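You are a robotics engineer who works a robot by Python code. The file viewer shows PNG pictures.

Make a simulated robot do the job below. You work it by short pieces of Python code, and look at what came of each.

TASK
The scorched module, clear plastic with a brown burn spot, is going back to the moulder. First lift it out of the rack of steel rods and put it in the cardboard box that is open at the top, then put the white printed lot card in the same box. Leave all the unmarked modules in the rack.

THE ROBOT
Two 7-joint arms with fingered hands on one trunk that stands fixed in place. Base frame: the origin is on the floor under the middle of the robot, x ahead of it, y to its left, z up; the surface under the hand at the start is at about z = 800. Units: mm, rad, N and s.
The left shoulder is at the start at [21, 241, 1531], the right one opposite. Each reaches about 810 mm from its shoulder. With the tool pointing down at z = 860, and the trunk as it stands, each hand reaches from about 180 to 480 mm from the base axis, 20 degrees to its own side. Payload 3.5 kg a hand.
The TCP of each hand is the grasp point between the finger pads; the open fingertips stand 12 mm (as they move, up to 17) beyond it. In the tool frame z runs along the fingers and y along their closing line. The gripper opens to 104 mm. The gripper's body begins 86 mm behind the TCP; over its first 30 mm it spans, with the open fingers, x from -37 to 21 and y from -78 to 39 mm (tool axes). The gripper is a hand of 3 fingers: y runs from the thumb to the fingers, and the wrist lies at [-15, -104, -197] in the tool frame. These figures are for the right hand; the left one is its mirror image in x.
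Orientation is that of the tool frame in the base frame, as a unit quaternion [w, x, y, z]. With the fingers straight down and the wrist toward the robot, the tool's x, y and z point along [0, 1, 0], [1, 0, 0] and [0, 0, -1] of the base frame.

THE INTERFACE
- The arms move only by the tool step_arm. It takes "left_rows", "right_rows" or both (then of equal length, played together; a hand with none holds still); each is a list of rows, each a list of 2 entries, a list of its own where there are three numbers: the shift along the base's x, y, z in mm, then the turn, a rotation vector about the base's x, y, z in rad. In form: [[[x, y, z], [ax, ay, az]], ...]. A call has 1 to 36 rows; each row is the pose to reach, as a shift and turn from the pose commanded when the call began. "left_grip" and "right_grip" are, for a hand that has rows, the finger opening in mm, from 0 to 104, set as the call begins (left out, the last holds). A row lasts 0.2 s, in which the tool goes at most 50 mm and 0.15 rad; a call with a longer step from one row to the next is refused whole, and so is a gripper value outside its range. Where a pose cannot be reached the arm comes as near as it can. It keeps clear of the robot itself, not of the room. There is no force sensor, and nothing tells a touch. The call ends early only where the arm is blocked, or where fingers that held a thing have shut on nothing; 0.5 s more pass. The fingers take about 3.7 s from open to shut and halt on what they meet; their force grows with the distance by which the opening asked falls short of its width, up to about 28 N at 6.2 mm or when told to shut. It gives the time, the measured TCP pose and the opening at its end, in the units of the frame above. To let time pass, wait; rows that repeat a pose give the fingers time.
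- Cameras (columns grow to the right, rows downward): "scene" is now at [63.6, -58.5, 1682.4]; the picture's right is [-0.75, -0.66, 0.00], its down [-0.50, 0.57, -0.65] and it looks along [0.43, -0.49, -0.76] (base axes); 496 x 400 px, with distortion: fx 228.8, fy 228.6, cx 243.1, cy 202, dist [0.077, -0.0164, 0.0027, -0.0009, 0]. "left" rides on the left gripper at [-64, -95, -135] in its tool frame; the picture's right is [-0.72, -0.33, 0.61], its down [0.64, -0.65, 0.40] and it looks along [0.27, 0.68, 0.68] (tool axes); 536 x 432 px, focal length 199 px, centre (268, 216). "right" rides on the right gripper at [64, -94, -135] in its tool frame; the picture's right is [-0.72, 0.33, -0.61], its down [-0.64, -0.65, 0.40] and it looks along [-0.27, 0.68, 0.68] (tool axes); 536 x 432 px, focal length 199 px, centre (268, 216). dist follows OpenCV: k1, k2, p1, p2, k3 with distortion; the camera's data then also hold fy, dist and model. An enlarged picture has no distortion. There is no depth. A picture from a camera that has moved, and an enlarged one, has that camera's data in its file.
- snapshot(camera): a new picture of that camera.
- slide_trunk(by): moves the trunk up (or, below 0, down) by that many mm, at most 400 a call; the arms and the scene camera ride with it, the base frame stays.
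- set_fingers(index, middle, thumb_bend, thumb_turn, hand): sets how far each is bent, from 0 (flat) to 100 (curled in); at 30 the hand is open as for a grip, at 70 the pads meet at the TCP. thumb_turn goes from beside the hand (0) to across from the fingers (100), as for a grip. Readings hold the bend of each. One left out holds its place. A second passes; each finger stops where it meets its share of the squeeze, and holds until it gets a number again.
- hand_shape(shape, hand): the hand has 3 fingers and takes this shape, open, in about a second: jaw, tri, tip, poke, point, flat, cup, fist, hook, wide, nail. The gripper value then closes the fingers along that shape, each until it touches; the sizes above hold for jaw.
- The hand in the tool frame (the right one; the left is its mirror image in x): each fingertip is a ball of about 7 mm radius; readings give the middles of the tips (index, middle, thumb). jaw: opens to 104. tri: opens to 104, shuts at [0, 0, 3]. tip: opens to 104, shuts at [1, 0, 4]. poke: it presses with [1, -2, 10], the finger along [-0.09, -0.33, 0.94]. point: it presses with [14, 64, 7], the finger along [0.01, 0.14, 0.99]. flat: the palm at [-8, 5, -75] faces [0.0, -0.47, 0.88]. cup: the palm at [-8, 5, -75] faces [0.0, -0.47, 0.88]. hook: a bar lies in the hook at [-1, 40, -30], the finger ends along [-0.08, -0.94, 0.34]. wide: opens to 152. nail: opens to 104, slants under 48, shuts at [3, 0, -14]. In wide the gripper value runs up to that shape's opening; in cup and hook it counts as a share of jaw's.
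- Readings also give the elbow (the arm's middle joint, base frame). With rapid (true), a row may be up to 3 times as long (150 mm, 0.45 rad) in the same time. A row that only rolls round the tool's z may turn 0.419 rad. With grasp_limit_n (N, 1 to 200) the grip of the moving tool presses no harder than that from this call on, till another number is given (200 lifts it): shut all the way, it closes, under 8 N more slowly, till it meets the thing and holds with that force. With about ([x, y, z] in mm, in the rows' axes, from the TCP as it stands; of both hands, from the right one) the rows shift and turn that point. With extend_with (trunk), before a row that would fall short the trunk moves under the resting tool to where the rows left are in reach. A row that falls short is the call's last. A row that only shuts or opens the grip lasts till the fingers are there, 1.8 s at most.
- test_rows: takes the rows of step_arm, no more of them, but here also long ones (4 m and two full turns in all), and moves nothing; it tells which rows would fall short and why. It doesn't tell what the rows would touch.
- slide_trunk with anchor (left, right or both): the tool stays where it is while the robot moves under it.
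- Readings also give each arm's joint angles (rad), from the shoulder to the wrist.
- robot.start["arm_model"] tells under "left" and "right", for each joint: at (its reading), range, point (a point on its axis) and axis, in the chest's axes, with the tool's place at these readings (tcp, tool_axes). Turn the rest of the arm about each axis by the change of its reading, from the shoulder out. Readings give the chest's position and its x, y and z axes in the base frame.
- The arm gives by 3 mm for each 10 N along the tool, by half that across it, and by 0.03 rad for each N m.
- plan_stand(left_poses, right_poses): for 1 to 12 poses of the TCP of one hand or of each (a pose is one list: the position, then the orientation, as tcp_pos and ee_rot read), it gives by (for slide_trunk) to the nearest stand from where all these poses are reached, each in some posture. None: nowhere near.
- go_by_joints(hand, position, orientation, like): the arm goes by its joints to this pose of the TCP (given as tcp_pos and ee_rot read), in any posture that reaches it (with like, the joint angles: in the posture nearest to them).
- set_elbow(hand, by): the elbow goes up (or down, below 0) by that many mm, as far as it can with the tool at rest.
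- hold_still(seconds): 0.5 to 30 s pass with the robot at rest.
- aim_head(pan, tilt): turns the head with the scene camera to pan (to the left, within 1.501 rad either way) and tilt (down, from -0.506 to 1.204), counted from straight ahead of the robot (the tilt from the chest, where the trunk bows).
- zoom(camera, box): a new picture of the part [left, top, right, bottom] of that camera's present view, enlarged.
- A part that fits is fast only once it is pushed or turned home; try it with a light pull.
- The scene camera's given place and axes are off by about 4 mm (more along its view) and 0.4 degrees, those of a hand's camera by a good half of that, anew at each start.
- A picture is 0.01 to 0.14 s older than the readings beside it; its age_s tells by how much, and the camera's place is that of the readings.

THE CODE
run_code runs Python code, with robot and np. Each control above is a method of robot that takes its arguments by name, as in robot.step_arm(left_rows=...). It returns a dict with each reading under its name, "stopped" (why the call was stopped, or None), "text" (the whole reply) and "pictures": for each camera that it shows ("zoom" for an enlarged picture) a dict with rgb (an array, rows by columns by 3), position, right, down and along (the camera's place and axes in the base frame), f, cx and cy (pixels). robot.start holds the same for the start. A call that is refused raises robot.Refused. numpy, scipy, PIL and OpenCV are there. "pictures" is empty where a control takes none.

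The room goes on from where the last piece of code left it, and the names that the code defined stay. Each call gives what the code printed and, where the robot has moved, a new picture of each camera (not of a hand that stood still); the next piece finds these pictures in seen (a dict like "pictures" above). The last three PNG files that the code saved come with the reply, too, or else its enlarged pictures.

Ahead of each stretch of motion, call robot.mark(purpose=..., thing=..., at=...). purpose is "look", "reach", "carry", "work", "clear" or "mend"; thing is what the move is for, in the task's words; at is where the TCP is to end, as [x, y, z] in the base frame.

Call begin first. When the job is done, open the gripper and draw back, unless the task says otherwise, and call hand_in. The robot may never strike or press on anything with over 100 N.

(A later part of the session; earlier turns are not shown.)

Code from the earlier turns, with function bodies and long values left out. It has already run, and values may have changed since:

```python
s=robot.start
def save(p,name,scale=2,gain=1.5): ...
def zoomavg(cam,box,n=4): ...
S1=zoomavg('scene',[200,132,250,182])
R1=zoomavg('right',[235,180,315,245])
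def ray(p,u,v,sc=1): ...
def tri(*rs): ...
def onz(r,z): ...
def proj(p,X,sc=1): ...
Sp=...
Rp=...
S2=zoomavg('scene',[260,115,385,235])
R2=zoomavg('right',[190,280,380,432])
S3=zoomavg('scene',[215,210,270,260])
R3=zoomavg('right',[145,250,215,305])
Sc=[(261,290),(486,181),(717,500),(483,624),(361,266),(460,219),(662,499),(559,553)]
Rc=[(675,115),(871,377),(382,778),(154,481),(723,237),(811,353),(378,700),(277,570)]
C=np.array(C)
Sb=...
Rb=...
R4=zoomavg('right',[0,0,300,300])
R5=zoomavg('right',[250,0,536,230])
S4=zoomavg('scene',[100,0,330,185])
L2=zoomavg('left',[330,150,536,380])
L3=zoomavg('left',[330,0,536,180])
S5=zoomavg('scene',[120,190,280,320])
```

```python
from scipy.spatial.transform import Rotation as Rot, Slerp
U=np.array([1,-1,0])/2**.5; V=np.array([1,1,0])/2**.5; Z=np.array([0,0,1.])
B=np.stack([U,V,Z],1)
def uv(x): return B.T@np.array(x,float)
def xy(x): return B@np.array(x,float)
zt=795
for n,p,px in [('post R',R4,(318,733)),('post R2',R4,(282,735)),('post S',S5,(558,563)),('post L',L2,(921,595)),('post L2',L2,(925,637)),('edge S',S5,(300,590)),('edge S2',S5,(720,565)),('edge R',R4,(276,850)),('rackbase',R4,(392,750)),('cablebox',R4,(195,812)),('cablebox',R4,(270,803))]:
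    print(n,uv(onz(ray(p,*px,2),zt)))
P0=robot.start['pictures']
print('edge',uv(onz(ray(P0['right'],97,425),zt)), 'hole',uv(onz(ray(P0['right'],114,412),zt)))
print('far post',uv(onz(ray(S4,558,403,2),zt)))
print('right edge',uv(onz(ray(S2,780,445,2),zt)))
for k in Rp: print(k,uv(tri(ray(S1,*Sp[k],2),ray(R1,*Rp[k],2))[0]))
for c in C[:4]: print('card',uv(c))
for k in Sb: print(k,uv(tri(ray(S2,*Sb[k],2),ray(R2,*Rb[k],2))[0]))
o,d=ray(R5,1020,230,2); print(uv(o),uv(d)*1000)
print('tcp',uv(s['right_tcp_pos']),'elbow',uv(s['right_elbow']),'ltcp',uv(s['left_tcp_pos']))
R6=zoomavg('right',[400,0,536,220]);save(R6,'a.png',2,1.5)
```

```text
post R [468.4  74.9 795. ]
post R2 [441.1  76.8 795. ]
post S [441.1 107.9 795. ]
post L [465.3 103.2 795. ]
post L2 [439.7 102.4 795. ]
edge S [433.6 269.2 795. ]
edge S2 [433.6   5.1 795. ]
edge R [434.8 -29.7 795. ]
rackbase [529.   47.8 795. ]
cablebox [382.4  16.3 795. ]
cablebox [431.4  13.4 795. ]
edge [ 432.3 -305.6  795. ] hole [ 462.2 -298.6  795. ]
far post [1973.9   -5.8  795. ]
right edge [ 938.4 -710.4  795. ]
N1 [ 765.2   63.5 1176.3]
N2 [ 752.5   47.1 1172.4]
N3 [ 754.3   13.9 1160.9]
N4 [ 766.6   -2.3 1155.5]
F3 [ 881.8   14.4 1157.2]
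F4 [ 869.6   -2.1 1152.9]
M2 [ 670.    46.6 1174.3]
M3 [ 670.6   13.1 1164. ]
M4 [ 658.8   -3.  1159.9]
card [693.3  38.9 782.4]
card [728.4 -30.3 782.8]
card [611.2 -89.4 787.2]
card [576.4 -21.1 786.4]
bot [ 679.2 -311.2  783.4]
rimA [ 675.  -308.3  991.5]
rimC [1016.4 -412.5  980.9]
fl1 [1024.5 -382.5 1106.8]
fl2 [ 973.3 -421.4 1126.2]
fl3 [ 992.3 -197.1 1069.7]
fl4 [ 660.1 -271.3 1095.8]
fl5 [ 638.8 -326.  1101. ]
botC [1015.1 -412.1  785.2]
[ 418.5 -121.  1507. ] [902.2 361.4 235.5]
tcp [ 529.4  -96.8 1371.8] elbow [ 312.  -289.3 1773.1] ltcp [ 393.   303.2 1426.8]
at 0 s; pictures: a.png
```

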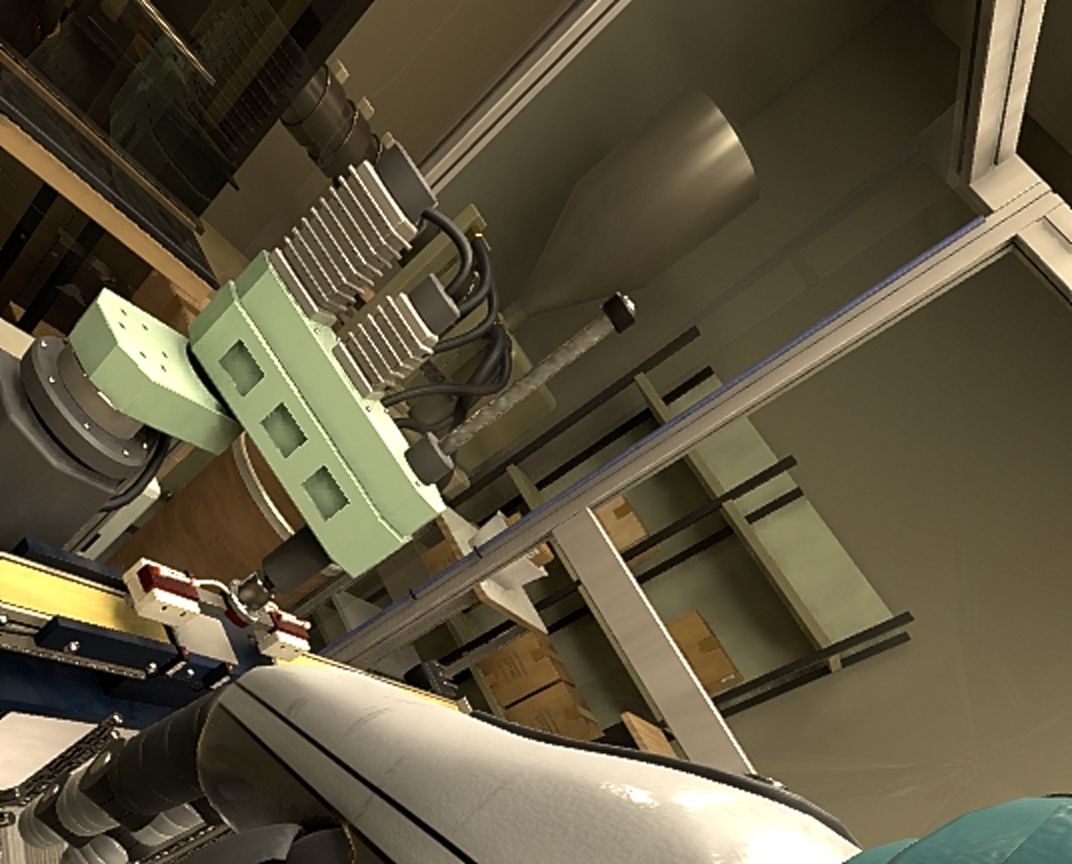

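```python
from scipy.optimize import least_squares
AM=robot.start['arm_model']
def fk(q,hand='right',chest=None,axes=None):
    m=AM[hand]; R=np.eye(3); t=np.zeros(3); pts=[]
    for i in range(7):
        p=np.array(m['point'][i]);a=np.array(m['axis'][i]);a=a/np.linalg.norm(a)
        pts.append(R@p+t)
        Ri=Rot.from_rotvec(a*(q[i]-m['at'][i])).as_matrix()
        t=t+R@(p-Ri@p); R=R@Ri
    P=R@np.array(m['tcp'])+t; T=R@np.array(m['tool_axes']).T
    c=np.array(s['chest position'] if chest is None else chest); A=np.eye(3) if axes is None else np.array(axes).T
    return A@P+c,A@T,np.array(pts)@A.T+c
def ik(P,T,q0,hand='right',chest=None,axes=None,w=0.5):
    rg=np.array(AM[hand]['range']);q0=np.clip(q0,rg[:,0]+1e-3,rg[:,1]-1e-3)
    def f(q):
        p,t,_=fk(q,hand,chest,axes)
        return np.r_[p-P,200*Rot.from_matrix(t@T.T).as_rotvec(),w*(q-q0)]
    r=least_squares(f,q0,bounds=(rg[:,0],rg[:,1]))
    return r.x,np.linalg.norm(r.fun[:6])
def quat(T):
    q=Rot.from_matrix(T).as_quat(); return [float(q[3]),*map(float,q[:3])]
def mat(q): return Rot.from_quat([*q[1:],q[0]]).as_matrix()
q0=np.array(s['right_joint angles'])
print(fk(q0,axes=s['chest axes']))
tilt=np.radians(18)
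Vp=V*np.cos(tilt)+Z*np.sin(tilt); Nn=Z*np.cos(tilt)-V*np.sin(tilt)
def Tgr(lean):
    z=-Nn*np.cos(lean)+U*np.sin(lean); y=Vp
    return np.stack([np.cross(y,z),y,z],1)
G=xy([818,33,1155])
np.set_printoptions(precision=2,suppress=True)
for lean in (0,15,25,35,45):
    T=Tgr(np.radians(lean))
    r=robot.plan_stand(right_poses=[list(map(float,G))+quat(T),list(map(float,G+60*Nn))+quat(T)])
    print(lean,r['text'])
    for dz in (0,-150,-250):
        ch=np.array(s['chest position'])+[0,0,dz]
        q,e=ik(G,T,q0,chest=ch); print('   ',dz,q,round(e,1),uv(fk(q,chest=ch)[2][3]))
# conveyor
x=tri(ray(P0['scene'],80,334),ray(P0['left'],332,392)); print(uv(x[0]),x[1])
x=tri(ray(P0['scene'],103,334),ray(P0['left'],364,410)); print(uv(x[0]),x[1])
```

```text
(array([ 305.9, -443.5, 1371.4]), array([[-0.,  1.,  0.],
       [ 1.,  0.,  0.],
       [ 0.,  0., -1.]]), array([[  21.4, -173.9, 1530.8],
       [  21.4, -240.9, 1530.8],
       [  12.3, -290.6, 1605.9],
       [  13.2, -423.1, 1772.7],
       [  82.1, -450.1, 1715.4],
       [ 201.1, -459. , 1568.5],
       [ 234.3, -458.9, 1524.6]]))
0 by: None
    0 [ 1.04  0.74 -0.76  0.2  -1.07  1.03  1.37] 70.1 [ 469.82 -137.05 1428.1 ]
    -150 [ 1.36  0.81 -1.06  0.2  -0.99  1.24  1.57] 46.4 [ 486.07 -140.69 1346.52]
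    -250 [-1.15  2.37  0.    0.52  0.71  1.18  1.44] 49.6 [ 481.97 -155.23 1342.86]
15 by: None
    0 [ 1.01  0.73 -0.86  0.2  -0.87  0.91  1.17] 39.0 [ 466.95 -136.21 1420.63]
    -150 [-1.15  2.34  0.    0.87  0.9   0.81  0.95] 36.5 [ 482.43 -165.46 1439.78]
    -250 [-1.15  2.38  0.    0.55  0.75  1.07  1.27] 15.9 [ 481.91 -154.19 1343.17]
25 by: -300.0
    0 [ 1.    0.73 -1.03  0.2  -0.59  0.83  0.99] 20.0 [ 463.97 -136.03 1413.32]
    -150 [-1.15  2.33  0.    0.92  1.04  0.74  0.72] 18.7 [ 482.45 -166.66 1439.42]
    -250 [-1.08  2.29  0.19  0.71  0.54  0.87  1.16] 0.0 [ 478.92 -176.8  1352.87]
35 by: -300.0
    0 [ 0.96  0.72 -1.05  0.2  -0.41  0.76  0.77] 3.4 [ 459.62 -136.19 1403.49]
    -150 [-1.08  2.21  0.14  1.24 -1.57 -0.48  3.  ] 32.5 [ 478.55 -200.72 1442.48]
    -250 [-0.93  2.14  0.34  1.03  0.35  0.52  1.02] 0.0 [ 469.32 -223.66 1361.58]
45 by: -300.0
    0 [ 0.72  0.83 -0.77  0.6  -0.45  0.48  0.63] 0.0 [ 445.53 -190.1  1379.52]
    -150 [-1.12  2.24  0.11  1.17 -1.57 -0.56  3.  ] 2.6 [ 480.93 -190.89 1437.36]
    -250 [-0.95  1.97  0.58  1.24  0.07  0.24  0.98] 0.0 [ 463.37 -261.49 1337.87]
[ 222.11  338.5  1123.6 ] [3.44, 3.44]
[ 220.53  290.79 1116.82] [0.95, 0.95]
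at 0 s; pictures: scene
```

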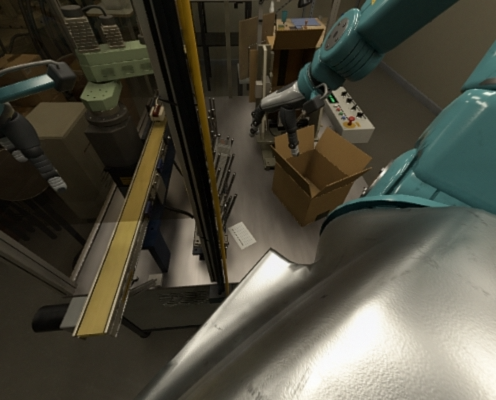

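```python
zt=795
print('box bottom A',uv(onz(ray(S2,369,736,2),zt)),uv(onz(ray(R2,75,512,2),zt)))
print('box bottom B',uv(onz(ray(S2,171,495,2),zt)))
print('box bottom C',uv(onz(ray(S2,397,405,2),zt+4)),uv(onz(ray(R2,552,426,2),zt+4)))
for n,px in dict(A=(433,549),B=(198,305),C=(450,217),D=(703,438)).items(): print('rim',n,uv(onz(ray(S2,*px,2),995)))
for n,px in dict(ab1=(415,447),ab2=(164,195),ad1=(527,465),ad2=(816,345),cd1=(532,80),cd2=(817,286),bc1=(191,143),bc2=(447,65)).items(): print('flap',n,uv(onz(ray(S2,*px,2),1102)))
cur={'right':(np.array(s['right_tcp_pos']),mat(s['right_ee_rot'])),'left':(np.array(s['left_tcp_pos']),mat(s['left_ee_rot']))}
def rows_for(poses,hand='right'):
    P0_,T0=cur[hand]
    return [[list(map(float,P-P0_)),list(map(float,Rot.from_matrix(T@T0.T).as_rotvec()))] for P,T in poses]
def seg(a,b,n=None,step=40,rs=0.12,ease=False):
    (P0_,T0),(P1,T1)=a,b
    rv=Rot.from_matrix(T1@T0.T).as_rotvec()
    if n is None: n=int(max(1,np.ceil(max(np.linalg.norm(P1-P0_)/step,np.linalg.norm(rv)/rs))))
    ts=np.arange(1,n+1)/n
    if ease: ts=0.5*ts+0.5*(3*ts**2-2*ts**3)
    return [(P0_+(P1-P0_)*t,Rot.from_rotvec(rv*t).as_matrix()@T0) for t in ts]
for lean in (40,45,50,55):
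    T=Tgr(np.radians(lean))
    ps=seg(cur['right'],(G+70*Nn-40*U,T))+seg((G+70*Nn-40*U,T),(G,T))+seg((G,T),(G+40*Nn,T))
    print(lean,len(ps),robot.test_rows(right_rows=rows_for(ps))['text'])
```

```text
box bottom A [ 671.97 -304.38  795.  ] [ 674.5  -310.82  795.  ]
box bottom B [ 912.25 -197.72  795.  ]
box bottom C [1000.94 -402.62  799.  ] [1003.47 -409.49  799.  ]
rim A [ 672.03 -304.26  995.  ]
rim B [ 907.03 -197.06  995.  ]
rim C [ 996.47 -400.25  995.  ]
rim D [ 755.62 -502.44  995.  ]
flap ab1 [ 654.05 -265.2  1102.  ]
flap ab2 [ 888.61 -160.65 1102.  ]
flap ad1 [ 636.97 -321.83 1102.  ]
flap ad2 [ 722.31 -517.01 1102.  ]
flap cd1 [1006.01 -435.26 1102.  ]
flap cd2 [ 774.41 -539.86 1102.  ]
flap bc1 [ 944.79 -186.5  1102.  ]
flap bc2 [1028.54 -381.06 1102.  ]
40 13 right hand would fall short: row 9, 10, 11, 12, 13 (row 9: joint 1 at its end (1 is at the shoulder); short by 22.0 mm and 0.07 rad; another posture of the arm reaches the last pose; with extend_with the robot looks for a place from which the rows are in reach)
right fingertips at the last pose, as now bent (base frame): [[631.0, -522.0, 1205.0], [639.0, -533.0, 1214.0], [554.0, -605.0, 1173.0]]
45 13 right hand would fall short: row 9, 10, 11, 12, 13 (row 9: joint 1 at its end (1 is at the shoulder); short by 22.0 mm and 0.07 rad; another posture of the arm reaches the last pose; with extend_with the robot looks for a place from which the rows are in reach)
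right fingertips at the last pose, as now bent (base frame): [[632.0, -522.0, 1204.0], [639.0, -533.0, 1215.0], [555.0, -605.0, 1173.0]]
50 14 right hand would fall short: row 10, 11, 12, 13, 14 (row 10: joint 1 at its end (1 is at the shoulder); short by 24.0 mm and 0.087 rad; another posture of the arm reaches the last pose; with extend_with the robot looks for a place from which the rows are in reach)
right fingertips at the last pose, as now bent (base frame): [[632.0, -523.0, 1204.0], [638.0, -533.0, 1216.0], [555.0, -605.0, 1173.0]]
55 14 right hand would fall short: row 10, 11, 12, 13, 14 (row 10: joint 1 at its end (1 is at the shoulder); short by 28.0 mm and 0.105 rad; another posture of the arm reaches the last pose; with extend_with the robot looks for a place from which the rows are in reach)
right fingertips at the last pose, as now bent (base frame): [[633.0, -523.0, 1204.0], [638.0, -533.0, 1217.0], [555.0, -605.0, 1173.0]]
at 0 s; pictures: scene
```

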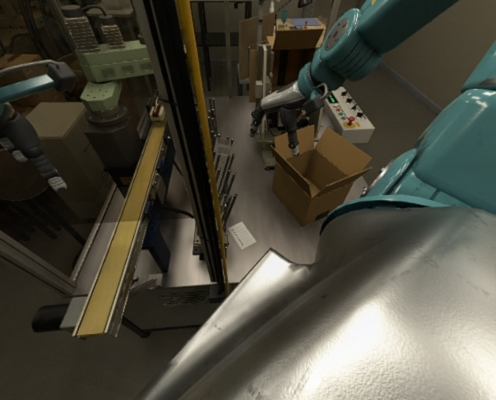

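```python
np.set_printoptions(precision=2,suppress=True,linewidth=200)
T=Tgr(np.radians(45))
for Pp in (G+90*Nn-90*U, G+120*Nn-150*U-30*V):
  for seed in ([0.72,0.83,-0.77,0.6,-0.45,0.48,0.63],[0.6,1.3,-0.7,1.5,0,0,1.2]):
    q1,e=ik(Pp,T,np.array(seed))
    print('target',uv(Pp),q1,e)
    for t in np.linspace(0,1,6):
        q=q0+(q1-q0)*t; p,tt,pts=fk(q)
        print('   ',uv(p).round(),'elb',uv(pts[3]).round(),'wr',uv(pts[5]).round(),'finger',uv(p+tt@[0,74,0]).round(),'cam',uv(p+tt@[64,-94,-135]).round())
def Tdir(z,y):
    z=np.array(z,float);z/=np.linalg.norm(z);y=np.array(y,float);y-=z*(y@z);y/=np.linalg.norm(y)
    return np.stack([np.cross(y,z),y,z],1)
Lb=xy([0.912,0.41,0])
for zz in (1000,950,900,850,820):
    for ln in (0,20):
        a=np.radians(ln)
        Tb=Tdir(-Z*np.cos(a)+U*np.sin(a),U)
        print(zz,ln,robot.plan_stand(right_poses=[list(map(float,xy([790,-350,zz])))+quat(Tb)])['text'])
for ln in (0,20,40):
    a=np.radians(ln)
    Tb=Tdir(-Z*np.cos(a)+U*np.sin(a),U)
    print('card',ln,robot.plan_stand(right_poses=[list(map(float,xy([620,-45,800])))+quat(Tb)])['text'])
```

```text
target [ 728.      5.19 1240.6 ] [ 0.25  1.34 -0.62  1.57 -0.27 -0.    0.81] 0.004544174894997315
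    [ 530.  -97. 1372.] elb [ 308. -291. 1773.] wr [ 467. -183. 1569.] finger [ 583.  -45. 1373.] cam [ 418. -119. 1507.]
    [ 580.  -77. 1359.] elb [ 346. -326. 1723.] wr [ 506. -186. 1541.] finger [ 619.  -15. 1370.] cam [ 455. -130. 1473.]
    [ 627.  -58. 1341.] elb [ 378. -349. 1662.] wr [ 541. -185. 1504.] finger [ 653.    9. 1360.] cam [ 495. -135. 1429.]
    [ 670.  -39. 1316.] elb [ 402. -358. 1594.] wr [ 569. -178. 1460.] finger [ 685.   30. 1340.] cam [ 533. -131. 1378.]
    [ 705.  -18. 1283.] elb [ 417. -351. 1524.] wr [ 590. -164. 1408.] finger [ 711.   51. 1308.] cam [ 565. -120. 1321.]
    [ 728.    5. 1241.] elb [ 421. -330. 1455.] wr [ 599. -141. 1351.] finger [ 728.   76. 1263.] cam [ 587. -100. 1259.]
target [ 728.      5.19 1240.6 ] [ 0.25  1.34 -0.62  1.57 -0.33 -0.    0.87] 0.0037323766899166697
    [ 530.  -97. 1372.] elb [ 308. -291. 1773.] wr [ 467. -183. 1569.] finger [ 583.  -45. 1373.] cam [ 418. -119. 1507.]
    [ 580.  -78. 1359.] elb [ 346. -326. 1723.] wr [ 506. -186. 1541.] finger [ 619.  -15. 1369.] cam [ 455. -130. 1473.]
    [ 627.  -58. 1341.] elb [ 378. -349. 1662.] wr [ 541. -185. 1504.] finger [ 653.    9. 1359.] cam [ 495. -135. 1429.]
    [ 670.  -39. 1316.] elb [ 402. -358. 1594.] wr [ 569. -178. 1460.] finger [ 685.   30. 1339.] cam [ 533. -131. 1378.]
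    [ 705.  -19. 1283.] elb [ 417. -351. 1524.] wr [ 590. -164. 1408.] finger [ 711.   51. 1308.] cam [ 565. -120. 1321.]
    [ 728.    5. 1241.] elb [ 421. -330. 1455.] wr [ 599. -141. 1351.] finger [ 728.   76. 1263.] cam [ 587. -100. 1259.]
target [ 668.    -34.08 1269.13] [ 0.19  1.7  -0.85  1.9   1.93  0.33 -1.17] 0.032447045612905706
    [ 530.  -97. 1372.] elb [ 308. -291. 1773.] wr [ 467. -183. 1569.] finger [ 583.  -45. 1373.] cam [ 418. -119. 1507.]
    [ 545.  -84. 1353.] elb [ 336. -317. 1738.] wr [ 489. -191. 1541.] finger [ 584.  -21. 1359.] cam [ 432. -137. 1477.]
    [ 566.  -64. 1335.] elb [ 361. -338. 1697.] wr [ 509. -196. 1507.] finger [ 591.    4. 1351.] cam [ 451. -148. 1439.]
    [ 597.  -45. 1319.] elb [ 382. -352. 1652.] wr [ 524. -196. 1468.] finger [ 609.   24. 1343.] cam [ 475. -150. 1393.]
    [ 633.  -34. 1300.] elb [ 398. -359. 1603.] wr [ 535. -191. 1425.] finger [ 637.   35. 1327.] cam [ 502. -145. 1341.]
    [ 668.  -34. 1269.] elb [ 410. -358. 1552.] wr [ 539. -180. 1380.] finger [ 668.   36. 1292.] cam [ 527. -139. 1288.]
target [ 668.    -34.08 1269.13] [ 0.5   1.68 -1.11  1.9  -1.19 -0.28  1.91] 0.016163442186150824
    [ 530.  -97. 1372.] elb [ 308. -291. 1773.] wr [ 467. -183. 1569.] finger [ 583.  -45. 1373.] cam [ 418. -119. 1507.]
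    [ 571. -108. 1358.] elb [ 328. -328. 1735.] wr [ 488. -203. 1543.] finger [ 616.  -50. 1366.] cam [ 443. -144. 1473.]
    [ 607. -110. 1337.] elb [ 348. -355. 1691.] wr [ 506. -214. 1508.] finger [ 643.  -47. 1352.] cam [ 467. -161. 1431.]
    [ 636. -100. 1314.] elb [ 368. -370. 1642.] wr [ 521. -215. 1467.] finger [ 662.  -33. 1333.] cam [ 489. -167. 1384.]
    [ 657.  -75. 1290.] elb [ 387. -373. 1592.] wr [ 533. -204. 1423.] finger [ 671.   -5. 1312.] cam [ 510. -160. 1335.]
    [ 668.  -34. 1269.] elb [ 405. -364. 1543.] wr [ 539. -180. 1380.] finger [ 668.   36. 1292.] cam [ 527. -139. 1288.]
1000 0 by: -400.0
1000 20 by: -400.0
950 0 by: -400.0
950 20 by: -400.0
900 0 by: -400.0
900 20 by: -500.0
850 0 by: -500.0
850 20 by: -500.0
820 0 by: -500.0
820 20 by: -500.0
card 0 by: -200.0
card 20 by: -200.0
card 40 by: -300.0
at 0 s; pictures: scene
```

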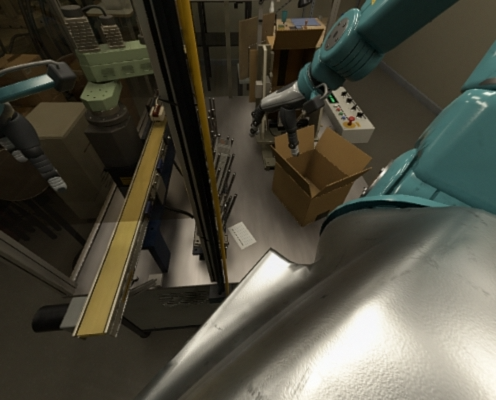

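```python
import time
Wt=np.array([-15,-104,-197.])
def Tarm(d):
    # tool orientation with the hand axis along d
    d=np.array(d,float);d/=np.linalg.norm(d);up=Z-d*(d@Z);up/=np.linalg.norm(up)
    z=0.796*d-0.605*up;y=0.605*d+0.796*up
    return Tdir(z,y)
t0=time.time()
for h in (1531,1400,1300,1200,1100,1000,900):
    d=np.array([1.,0,0]);Tt=Tarm(d);lo,hi=400,1000;last=None
    while hi-lo>10:
        m=(lo+hi)/2;P=np.array([21,-241,h])+d*m-Tt@Wt
        r=robot.plan_stand(right_poses=[list(map(float,P))+quat(Tt)])
        if r['by'] is None: hi=m
        else: lo=m;last=r['by']
    print(h,lo,last,round(time.time()-t0))
    if time.time()-t0>100:break
```

```text
1531 550.0 0.0 0
1400 559.375 -200.0 1
1300 587.5 -400.0 1
1200 634.375 -500.0 1
1100 671.875 -600.0 2
1000 700.0 -600.0 2
900 700.0 -600.0 3
at 0 s; pictures: scene
```

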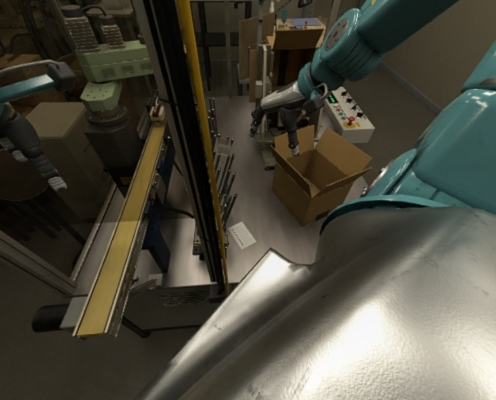

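```python
def plane(p,a,b,sc=2):
    o,d1=ray(p,*a,sc);_,d2=ray(p,*b,sc);n=np.cross(d1,d2);return o,n/np.linalg.norm(n)
def hit(r,pl):
    o,d=r;return o+d*((pl[0]-o)@pl[1])/(d@pl[1])
pl=plane(S5,(0,193),(440,174))
for px in [(245,385),(490,417),(775,455)]: print('panel edge',uv(hit(ray(L2,*px,2),pl)))
Pl,Tl=cur['left']
for f in s['left_fingertips']: print(uv(Pl+Tl@f))
print(uv(Pl+Tl@[28,74,0]))
S6=zoomavg('scene',[20,270,150,360]);L4=zoomavg('left',[280,310,410,420])
save(S6,'a.png');save(L4,'b.png')
L5=zoomavg('left',[200,130,300,240]);save(L5,'c.png',2,2.5)
```

```text
panel edge [ 449.57  388.56 1202.19]
panel edge [ 452.65  272.53 1197.13]
panel edge [ 454.65  181.81 1193.7 ]
[ 437.91  340.2  1423.77]
[ 426.81  353.42 1423.6 ]
[ 350.65  260.57 1425.11]
[ 425.54  375.33 1426.94]
at 0 s; pictures: a.png, b.png, c.png
```

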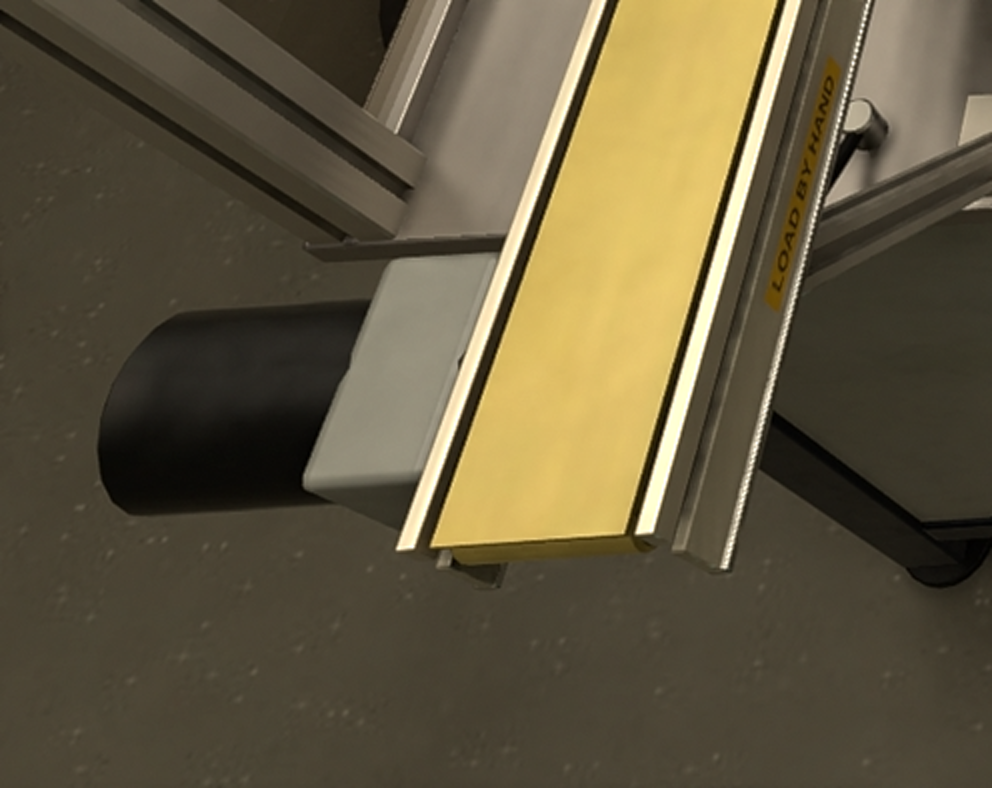

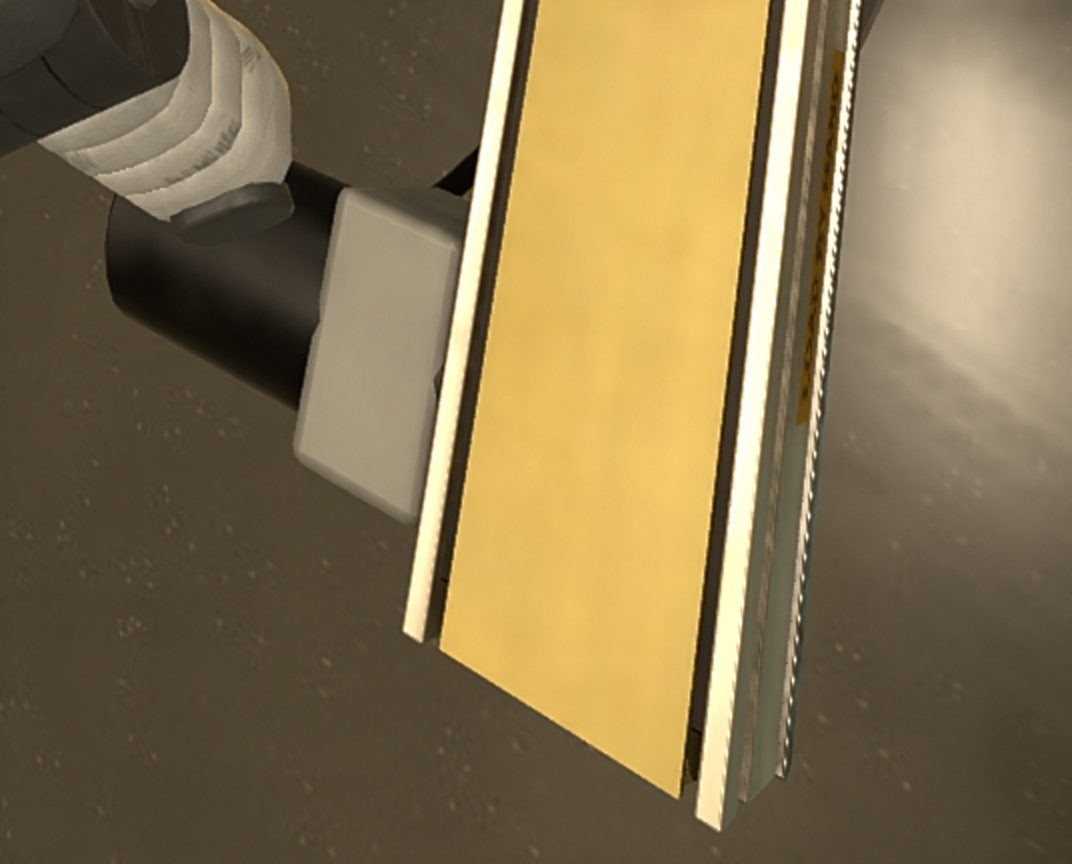

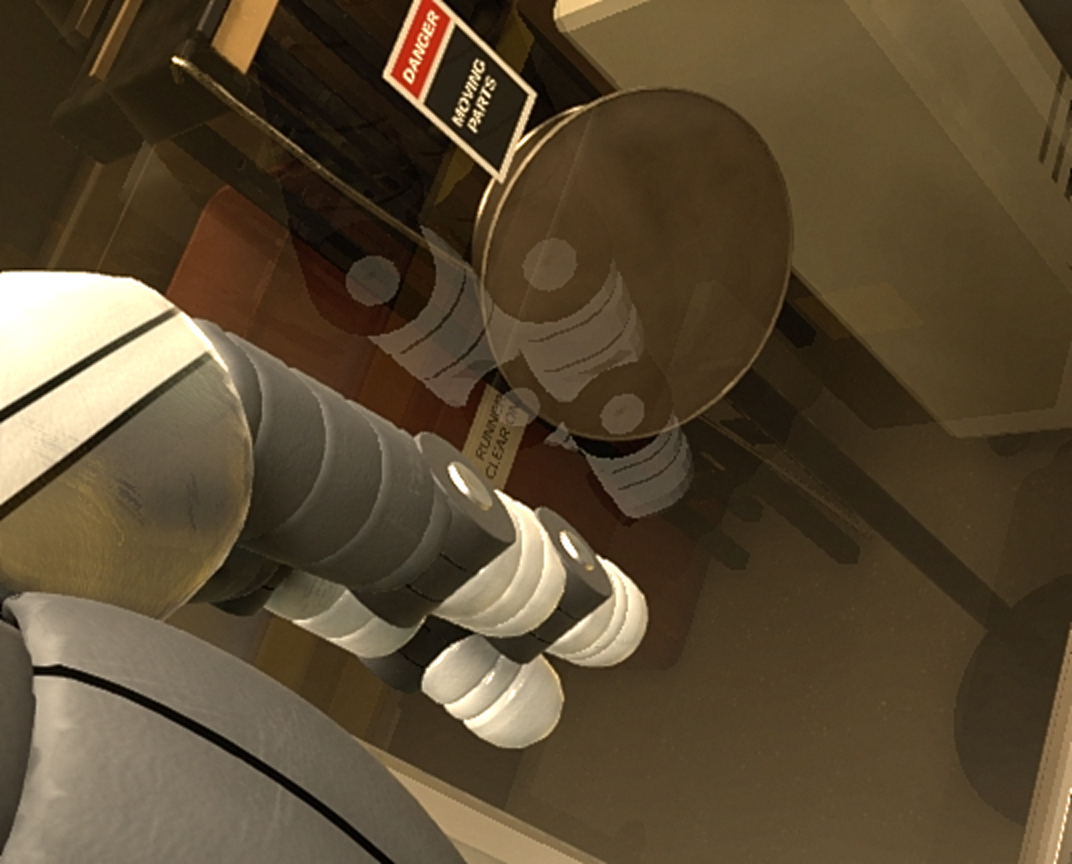

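```python
for px in [(145,392),(175,325),(165,428)]: print('wall foot',uv(onz(ray(P0['left'],*px),0)))
tgt=np.array([370,190,1427.])
ps=seg(cur['left'],(tgt,cur['left'][1]),ease=True,step=36)
print(uv(tgt),robot.test_rows(left_rows=rows_for(ps,'left'))['text'])
ql=np.array(s['left_joint angles'])
for P,Tt in ps:
    ql,e=ik(P,Tt,ql,'left');print(ql,round(e,1),uv(fk(ql,'left')[2][3]))
L6=zoomavg('left',[0,230,300,432]);save(L6,'a.png',2,2)
```

```text
wall foot [-1264.65  2850.11     0.  ]
wall foot [-491.44 2767.69    0.  ]
wall foot [-1256.52  2247.35     0.  ]
[ 127.28  395.98 1427.  ] every row is in reach
left fingertips at the last pose, as now bent (base frame): [[428.0, 184.0, 1425.0], [429.0, 201.0, 1424.0], [311.0, 190.0, 1426.0]]
[ 1.42  0.01 -1.08  1.55  0.71 -1.89  1.19] 0.0 [  73.82  381.26 1500.03]
[ 1.39  0.1  -1.06  1.7   0.74 -1.94  1.21] 0.0 [  53.57  401.19 1491.26]
[ 1.36  0.21 -1.02  1.86  0.77 -2.    1.22] 0.0 [  27.67  421.73 1482.08]
[ 1.36  0.35 -1.01  2.02  0.87 -2.01  1.27] 0.0 [  -7.7   445.75 1485.34]
[ 1.35  0.49 -0.99  2.16  0.95 -2.01  1.3 ] 0.0 [ -46.13  464.18 1486.82]
[ 1.32  0.62 -0.93  2.27  1.02 -2.01  1.29] 0.0 [ -83.7   475.61 1484.32]
[ 1.29  0.73 -0.87  2.35  1.07 -1.99  1.27] 0.0 [-118.48  481.71 1482.76]
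[ 1.26  0.81 -0.82  2.4   1.12 -1.97  1.25] 0.0 [-145.49  483.76 1482.67]
at 0 s; pictures: scene, a.png
```

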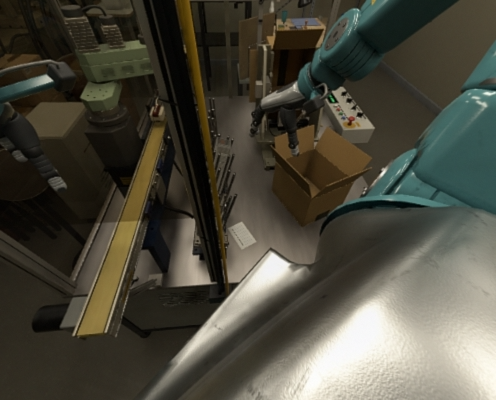

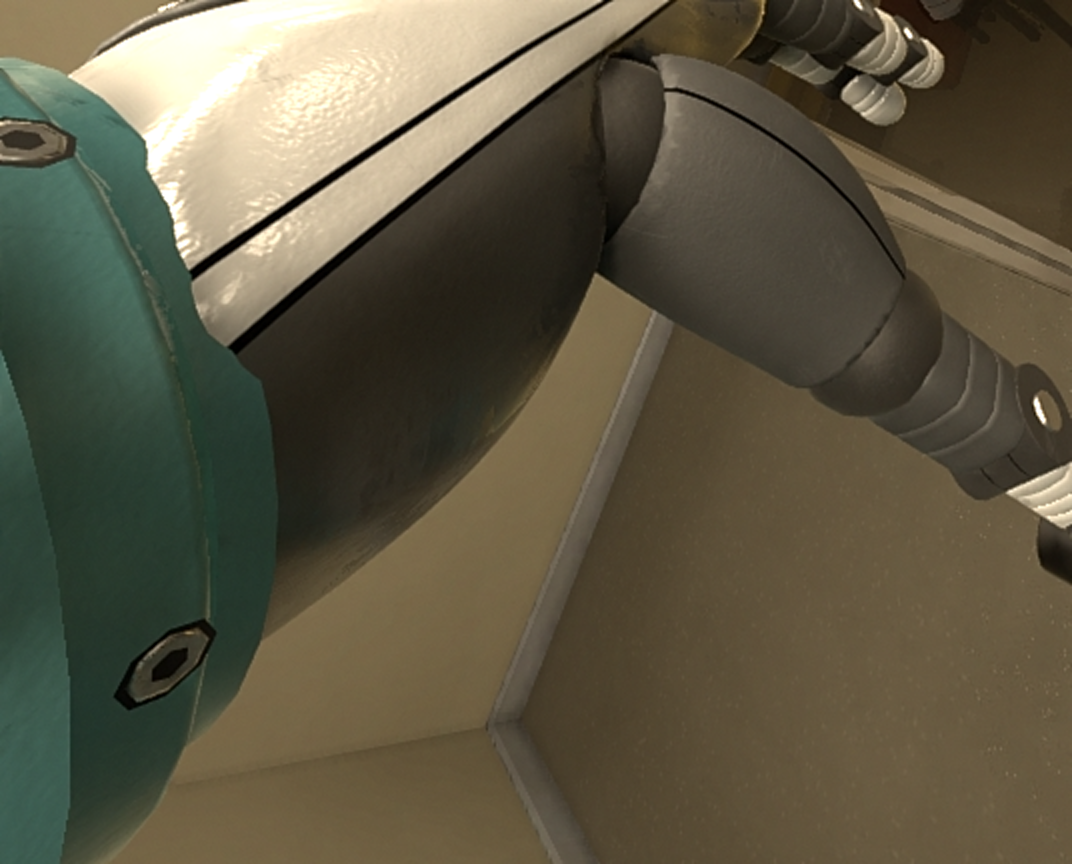

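```python
last=s
def upd(r):
    global last
    last=r
    for h in ('left','right'):
        if h+'_tcp_pos' in r: meas[h]=(np.array(r[h+'_tcp_pos']),mat(r[h+'_ee_rot']))
    print(r['text'])
meas=dict(cur)
tgt=np.array([400,240,1410.])
ps=seg(cur['left'],(tgt,cur['left'][1]),ease=True,step=38)
robot.mark(purpose='clear',thing='left hand away from the guard panel and conveyor, so the trunk can sink',at=list(map(float,tgt)))
r=robot.step_arm(left_rows=rows_for(ps,'left'));upd(r);cur['left']=ps[-1]
T=Tgr(np.radians(35));Pp=G-100*T[:,2]+200*Z
for seed in ([0.72,0.83,-0.77,0.6,-0.45,0.48,0.63],[0.8,1.2,-0.9,1.5,-0.3,0.3,1.0]):
    q1,e=ik(Pp,T,np.array(seed))
    print('target',uv(Pp),q1,e)
    for t in np.linspace(0,1,6):
        q=q0+(q1-q0)*t; p,tt,pts=fk(q)
        print('   ',uv(p).round(),'elb',uv(pts[3]).round(),'wr',uv(pts[5]).round(),'finger',uv(p+tt@[0,74,0]).round(),'cam',uv(p+tt@[64,-94,-135]).round())
    print(ik(G+200*Z,T,q1))
```

```text
t: 2.5
left_tcp_pos: [399.3, 238.8, 1411.2]
left_ee_rot: [0.0, 0.707, 0.707, 0.001]
left_opening: 103.4
left_shape: jaw
left_bend: [30.0, 30.0, 30.0, 97.0]
left_fingertips: [[-5.6, 57.9, 3.1], [11.6, 59.4, 3.3], [-0.2, -60.1, 1.6]]
left_joint angles: [1.452, 1.094, -1.121, 2.327, 1.161, -1.614, 1.147]
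left_elbow: [181.9, 496.2, 1523.3]
right_tcp_pos: [306.2, -443.0, 1371.6]
right_ee_rot: [-0.001, 0.707, 0.707, 0.001]
right_opening: 103.6
right_shape: jaw
right_bend: [30.0, 30.0, 30.0, 97.0]
right_fingertips: [[5.8, 58.0, 3.4], [-11.2, 59.1, 3.9], [0.0, -58.8, 2.1]]
right_joint angles: [0.122, 2.557, -0.757, 2.32, 0.038, 0.058, 2.183]
right_elbow: [14.9, -425.4, 1773.3]
left joints allow a turn about the tool's z of: [3.84, -2.269]
trunk travel left (down, up): [-625.0, 129.0]
chest position: [1.7, -0.4, 1531.7]
chest axes: [[1.0, 0.0001, -0.0038], [-0.0001, 1.0, 0.0002], [0.0038, -0.0002, 1.0]]
head pan, tilt: [-0.846, 0.866]
target [ 760.64    7.69 1432.91] [ 1.03  1.41 -0.83  1.43 -1.3   0.7   2.07] 0.008764567320387325
    [ 530.  -97. 1372.] elb [ 308. -291. 1773.] wr [ 467. -183. 1569.] finger [ 583.  -45. 1373.] cam [ 418. -119. 1507.]
    [ 578.  -80. 1396.] elb [ 323. -347. 1721.] wr [ 509. -201. 1571.] finger [ 617.  -19. 1410.] cam [ 456. -140. 1509.]
    [ 624.  -69. 1412.] elb [ 345. -379. 1659.] wr [ 550. -211. 1567.] finger [ 651.   -4. 1435.] cam [ 498. -155. 1500.]
    [ 671.  -54. 1419.] elb [ 375. -383. 1597.] wr [ 590. -207. 1560.] finger [ 687.   13. 1446.] cam [ 544. -156. 1486.]
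    [ 718.  -29. 1424.] elb [ 409. -360. 1545.] wr [ 628. -185. 1556.] finger [ 724.   39. 1451.] cam [ 589. -139. 1475.]
    [ 761.    8. 1433.] elb [ 443. -314. 1512.] wr [ 660. -144. 1563.] finger [ 761.   78. 1456.] cam [ 631. -105. 1474.]
(array([ 1.01,  1.13, -0.79,  1.01, -1.23,  0.71,  1.72]), np.float64(0.0026777943759524114))
target [ 760.64    7.69 1432.91] [ 1.14  1.42 -0.96  1.43 -1.27  0.68  2.06] 0.007057762339134107
    [ 530.  -97. 1372.] elb [ 308. -291. 1773.] wr [ 467. -183. 1569.] finger [ 583.  -45. 1373.] cam [ 418. -119. 1507.]
    [ 580.  -86. 1397.] elb [ 319. -350. 1720.] wr [ 508. -207. 1571.] finger [ 621.  -27. 1411.] cam [ 457. -145. 1509.]
    [ 627.  -79. 1410.] elb [ 340. -383. 1657.] wr [ 548. -221. 1564.] finger [ 656.  -15. 1434.] cam [ 499. -162. 1498.]
    [ 673.  -64. 1415.] elb [ 370. -387. 1595.] wr [ 589. -217. 1554.] finger [ 691.    2. 1443.] cam [ 543. -163. 1482.]
    [ 719.  -35. 1419.] elb [ 406. -362. 1545.] wr [ 627. -191. 1551.] finger [ 727.   33. 1446.] cam [ 589. -143. 1471.]
    [ 761.    8. 1433.] elb [ 443. -315. 1517.] wr [ 660. -144. 1563.] finger [ 761.   78. 1456.] cam [ 631. -105. 1474.]
(array([ 1.07,  1.15, -0.91,  1.01, -1.15,  0.68,  1.7 ]), np.float64(0.002787064231800845))
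at 2 s; pictures: scene, left
```

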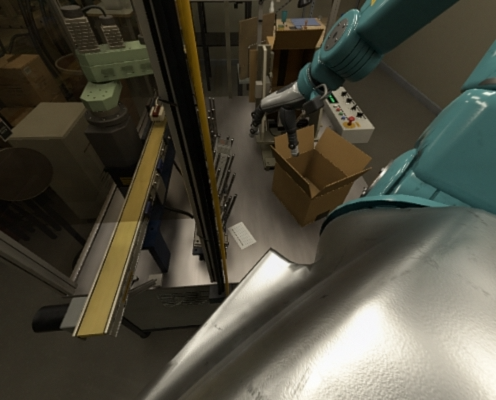

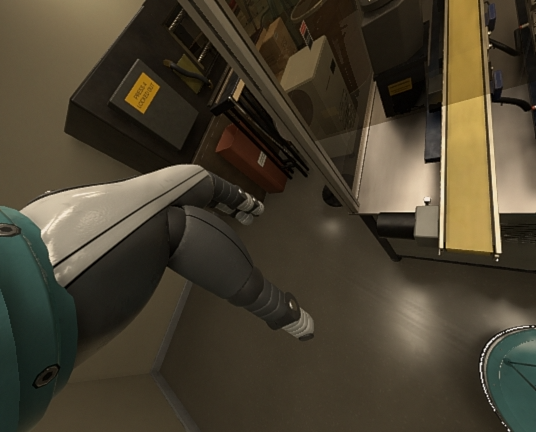

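```python
T=Tgr(np.radians(35));Pp=G-100*T[:,2]+200*Z
q1,e=ik(Pp,T,np.array([0.8,1.35,-0.6,1.43,-1.3,0.7,2.0]));print(q1,e)
robot.mark(purpose='reach',thing='scorched module',at=list(map(float,Pp)))
r=robot.go_by_joints(hand='right',position=list(map(float,Pp)),orientation=quat(T),like=list(map(float,q1)));upd(r);cur['right']=(Pp,T)
```

```text
[ 0.86  1.37 -0.6   1.43 -1.37  0.75  2.09] 0.0005690986649621303
t: 5.1
left_tcp_pos: [399.3, 239.0, 1411.3]
left_ee_rot: [0.0, 0.707, 0.707, 0.001]
left_opening: 103.4
left_shape: jaw
left_bend: [30.0, 30.0, 30.0, 97.0]
left_fingertips: [[-5.6, 57.9, 3.1], [11.6, 59.4, 3.3], [-0.2, -60.1, 1.6]]
left_joint angles: [1.454, 1.093, -1.121, 2.327, 1.162, -1.616, 1.147]
left_elbow: [183.0, 494.4, 1522.9]
right_tcp_pos: [544.2, -531.0, 1433.6]
right_ee_rot: [0.33, 0.405, 0.852, 0.024]
right_opening: 103.6
right_shape: jaw
right_bend: [30.0, 30.0, 30.0, 97.0]
right_fingertips: [[5.8, 58.0, 3.4], [-11.2, 59.1, 3.9], [0.0, -58.8, 2.1]]
right_joint angles: [0.88, 1.37, -0.616, 1.429, -1.375, 0.75, 2.098]
right_elbow: [95.7, -535.0, 1500.6]
trunk travel left (down, up): [-625.0, 129.0]
chest position: [1.4, -0.1, 1531.2]
chest axes: [[1.0, 0.0, -0.0036], [0.0, 1.0, 0.0], [0.0036, 0.0, 1.0]]
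head pan, tilt: [-0.846, 0.866]
at 5 s; pictures: scene, right
```

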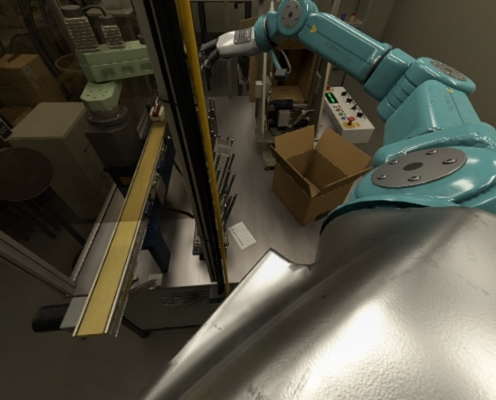

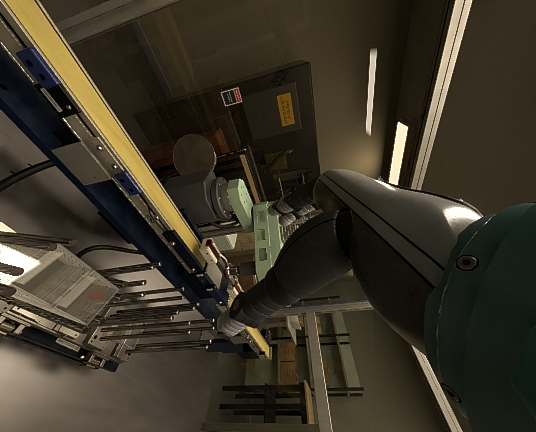

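```python
RA=zoomavg('right',[0,230,140,345]);RA['tool']=meas['right'];save(RA,'a.png',2,1.5)
RAf=seen['right']
S1b=zoomavg('scene',[200,132,250,182]);save(S1b,'b.png')
print({a:b for a,b in RA.items() if a!='rgb'},{a:b for a,b in S1b.items() if a!='rgb'})
```

```text
{'position': array([ 371.5, -519.3, 1474.4]), 'right': array([ 0.19, -0.15,  0.97]), 'down': array([ 0.08, -0.98, -0.17]), 'along': array([ 0.98,  0.11, -0.17]), 'f': 747.2, 'cx': 1006.7, 'cy': -52.6, 'age_s': 0.121, 'tool': (array([ 544.2, -531. , 1433.6]), array([[-0.45,  0.67,  0.58],
       [ 0.71,  0.67, -0.23],
       [-0.54,  0.31, -0.78]]))} {'position': array([  63.6,  -58.5, 1682.7]), 'right': array([-0.75, -0.66,  0.  ]), 'down': array([-0.5 ,  0.57, -0.65]), 'along': array([ 0.43, -0.49, -0.76]), 'f': 1813.5, 'cx': 390.7, 'cy': 552.9, 'age_s': 0.11}
at 5 s; pictures: a.png, b.png
```

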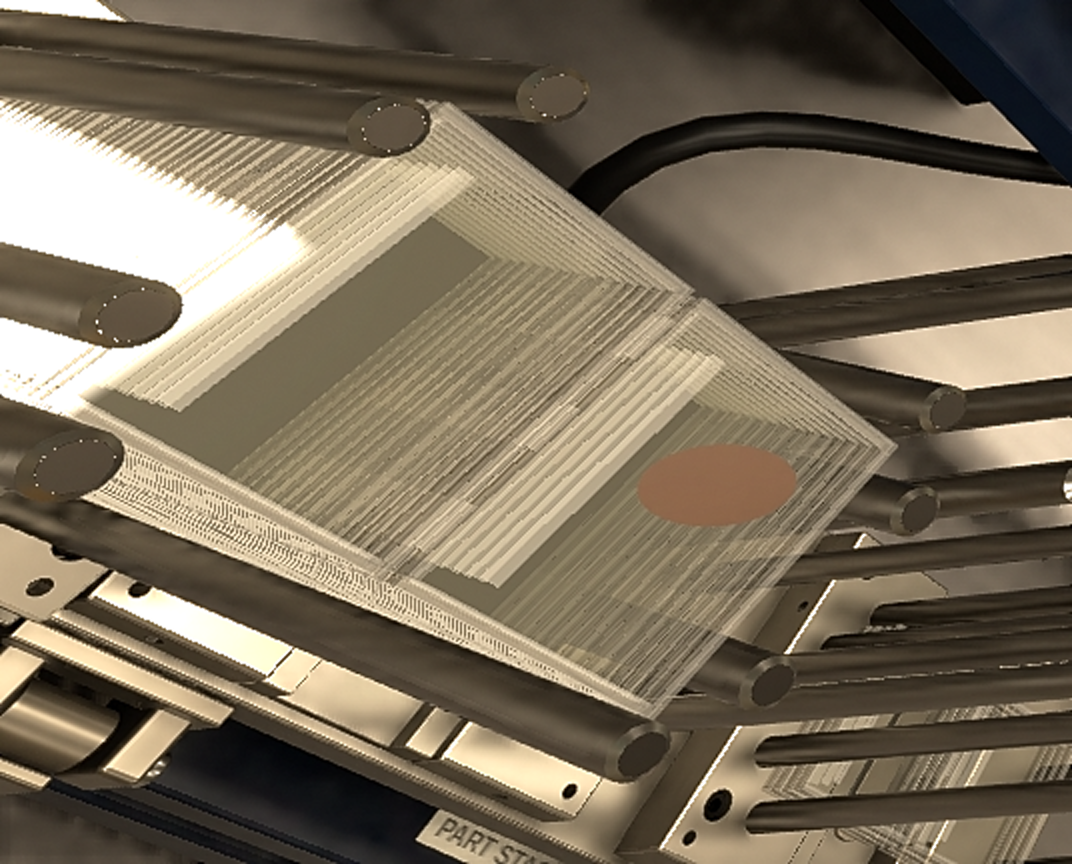

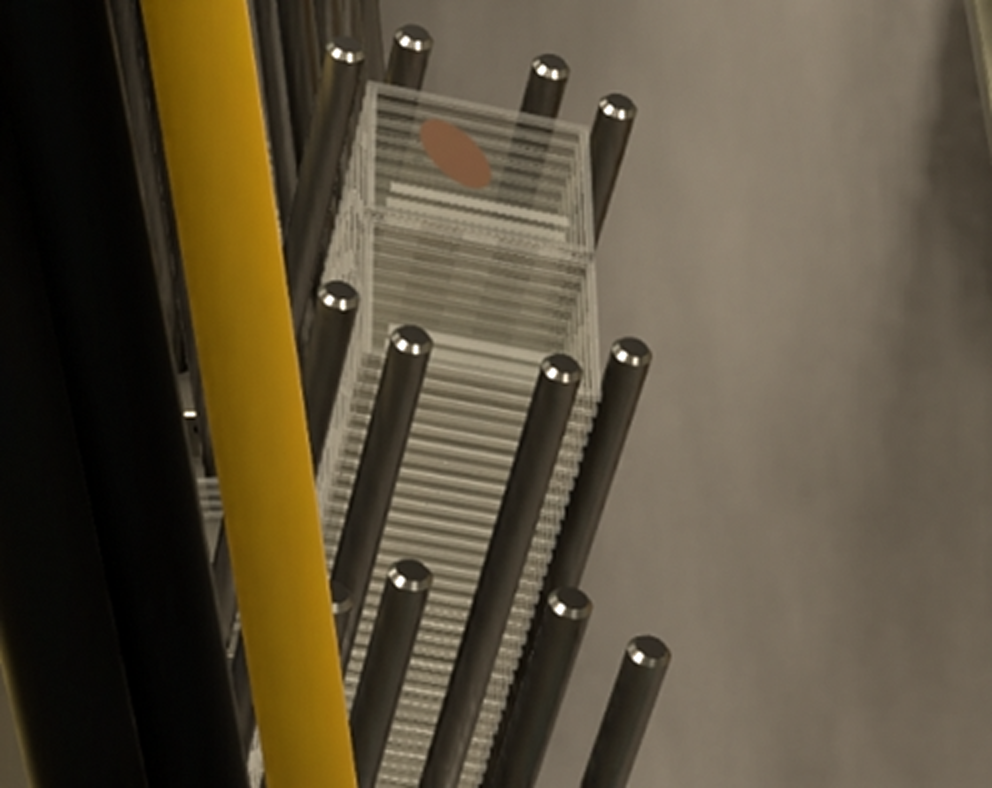

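```python
Ap=dict(N1=(558,93),N2=(394,125),N3=(138,313),N4=(78,460),F1=(947,409),F2=(920,511),F3=(772,683),F4=(645,752))
for k in Ap:
    rs=[ray(S1,*Sp[k],2),ray(RA,*Ap[k],2)]
    x,e=tri(*rs);o=[k,uv(x),e]
    if k in Rp:
        x,e=tri(rs[1],ray(R1,*Rp[k],2));o+=[uv(x),e]
    print(*o)
for n,a,b in [('spot',(456,153),(717,486)),('cFL',(369,81),(897,446)),('cFR',(589,126),(655,722))]:
    x,e=tri(ray(S1,*a,2),ray(RA,*b,2));print(n,uv(x),e,(x-G)@Nn,(x-G)@Vp)
robot.mark(purpose='reach',thing='scorched module',at=list(map(float,Pp-200*Z)))
r=robot.hand_shape(shape='tip',hand='right');print(r['right_fingertips'],r['right_bend'])
r=robot.slide_trunk(by=-200);upd(r)
```

```text
N1 [ 750.08   62.07 1187.42] [0.15, 0.15] [ 746.07   54.94 1195.67] [1.9, 1.9]
N2 [ 738.95   46.11 1182.82] [0.27, 0.27] [ 735.93   40.31 1189.58] [1.8, 1.8]
N3 [ 739.37   13.46 1172.87] [0.5, 0.5] [ 736.52    8.37 1179.37] [1.92, 1.92]
N4 [ 750.07   -2.32 1168.36] [0.41, 0.41] [ 746.78   -7.24 1175.68] [1.97, 1.97]
F1 [ 848.58   62.62 1185.46] [0.08, 0.08]
F2 [ 860.46   47.05 1180.09] [0.04, 0.04]
F3 [ 860.44   13.79 1170.45] [0.23, 0.23] [ 851.5     7.34 1181.32] [1.87, 1.87]
F4 [ 849.41   -2.22 1166.08] [0.28, 0.28] [ 842.4    -7.44 1175.09] [1.86, 1.86]
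spot [ 829.19   37.05 1167.32] [0.3, 0.3] 10.470908996849886 7.655731605991985
cFL [ 852.8    58.06 1172.76] [0.11, 0.11] 9.149991437455963 29.31953230787468
cFR [ 854.02    5.08 1156.82] [0.03, 0.03] 10.356257895527495 -25.9907222613314
[[1.4, 56.7, 1.5], [-8.6, -4.0, -44.5], [0.0, -58.8, 2.1]] [31.0, 92.0, 30.0, 97.0]
t: 9.0
left_tcp_pos: [399.4, 239.2, 1212.6]
left_ee_rot: [0.0, 0.707, 0.707, 0.001]
left_opening: 103.4
left_shape: jaw
left_bend: [30.0, 30.0, 30.0, 97.0]
left_fingertips: [[-5.6, 57.9, 3.1], [11.6, 59.4, 3.3], [-0.2, -60.1, 1.6]]
left_joint angles: [1.197, 1.007, -0.744, 2.381, 1.114, -1.812, 1.091]
left_elbow: [209.4, 485.5, 1276.6]
right_tcp_pos: [543.2, -532.6, 1234.3]
right_ee_rot: [0.331, 0.406, 0.851, 0.024]
right_opening: 103.9
right_shape: tip
right_bend: [30.0, 93.0, 30.0, 97.0]
right_fingertips: [[0.7, 57.7, 2.1], [-8.2, -3.7, -47.2], [0.0, -58.8, 2.1]]
right_joint angles: [0.763, 1.435, -0.483, 1.499, -1.34, 0.723, 2.108]
right_elbow: [92.2, -534.9, 1300.6]
trunk travel left (down, up): [-425.0, 329.0]
chest position: [18.3, 0.8, 1331.0]
chest axes: [[0.9988, 0.0, -0.0494], [0.0, 1.0, 0.0], [0.0494, 0.0, 0.9988]]
head pan, tilt: [-0.846, 0.866]
at 9 s; pictures: scene, right, left
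```

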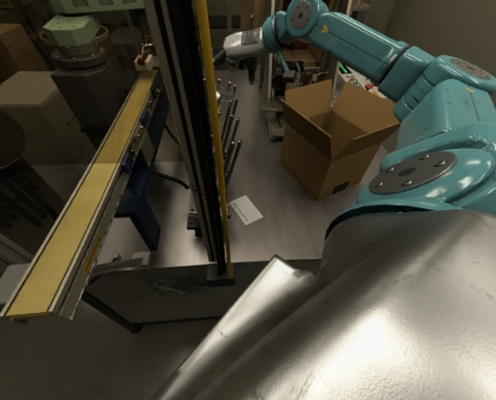

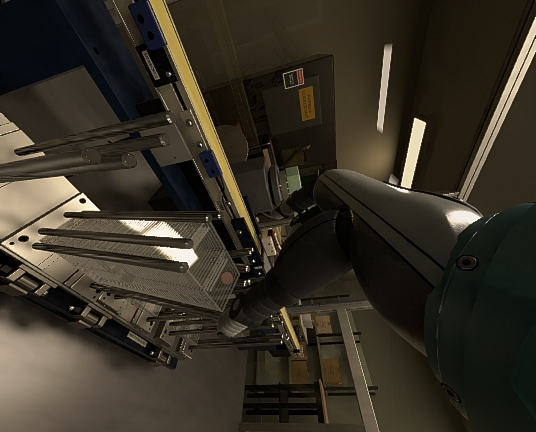

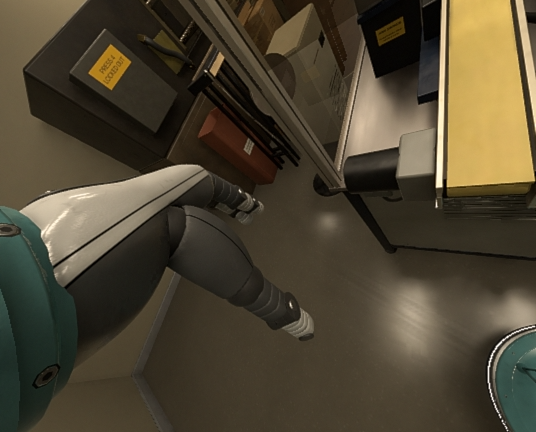

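```python
RBf=seen['right'];SBf=seen['scene']
RB=zoomavg('right',[150,200,290,325]);RB['tool']=meas['right'];save(RB,'a.png',2,1.8)
SB=zoomavg('scene',[195,65,275,150]);save(SB,'b.png',2,1.8)
SC=zoomavg('scene',[215,185,275,235]);save(SC,'c.png',2,1.3)
```

```text
at 9 s; pictures: a.png, b.png, c.png
```

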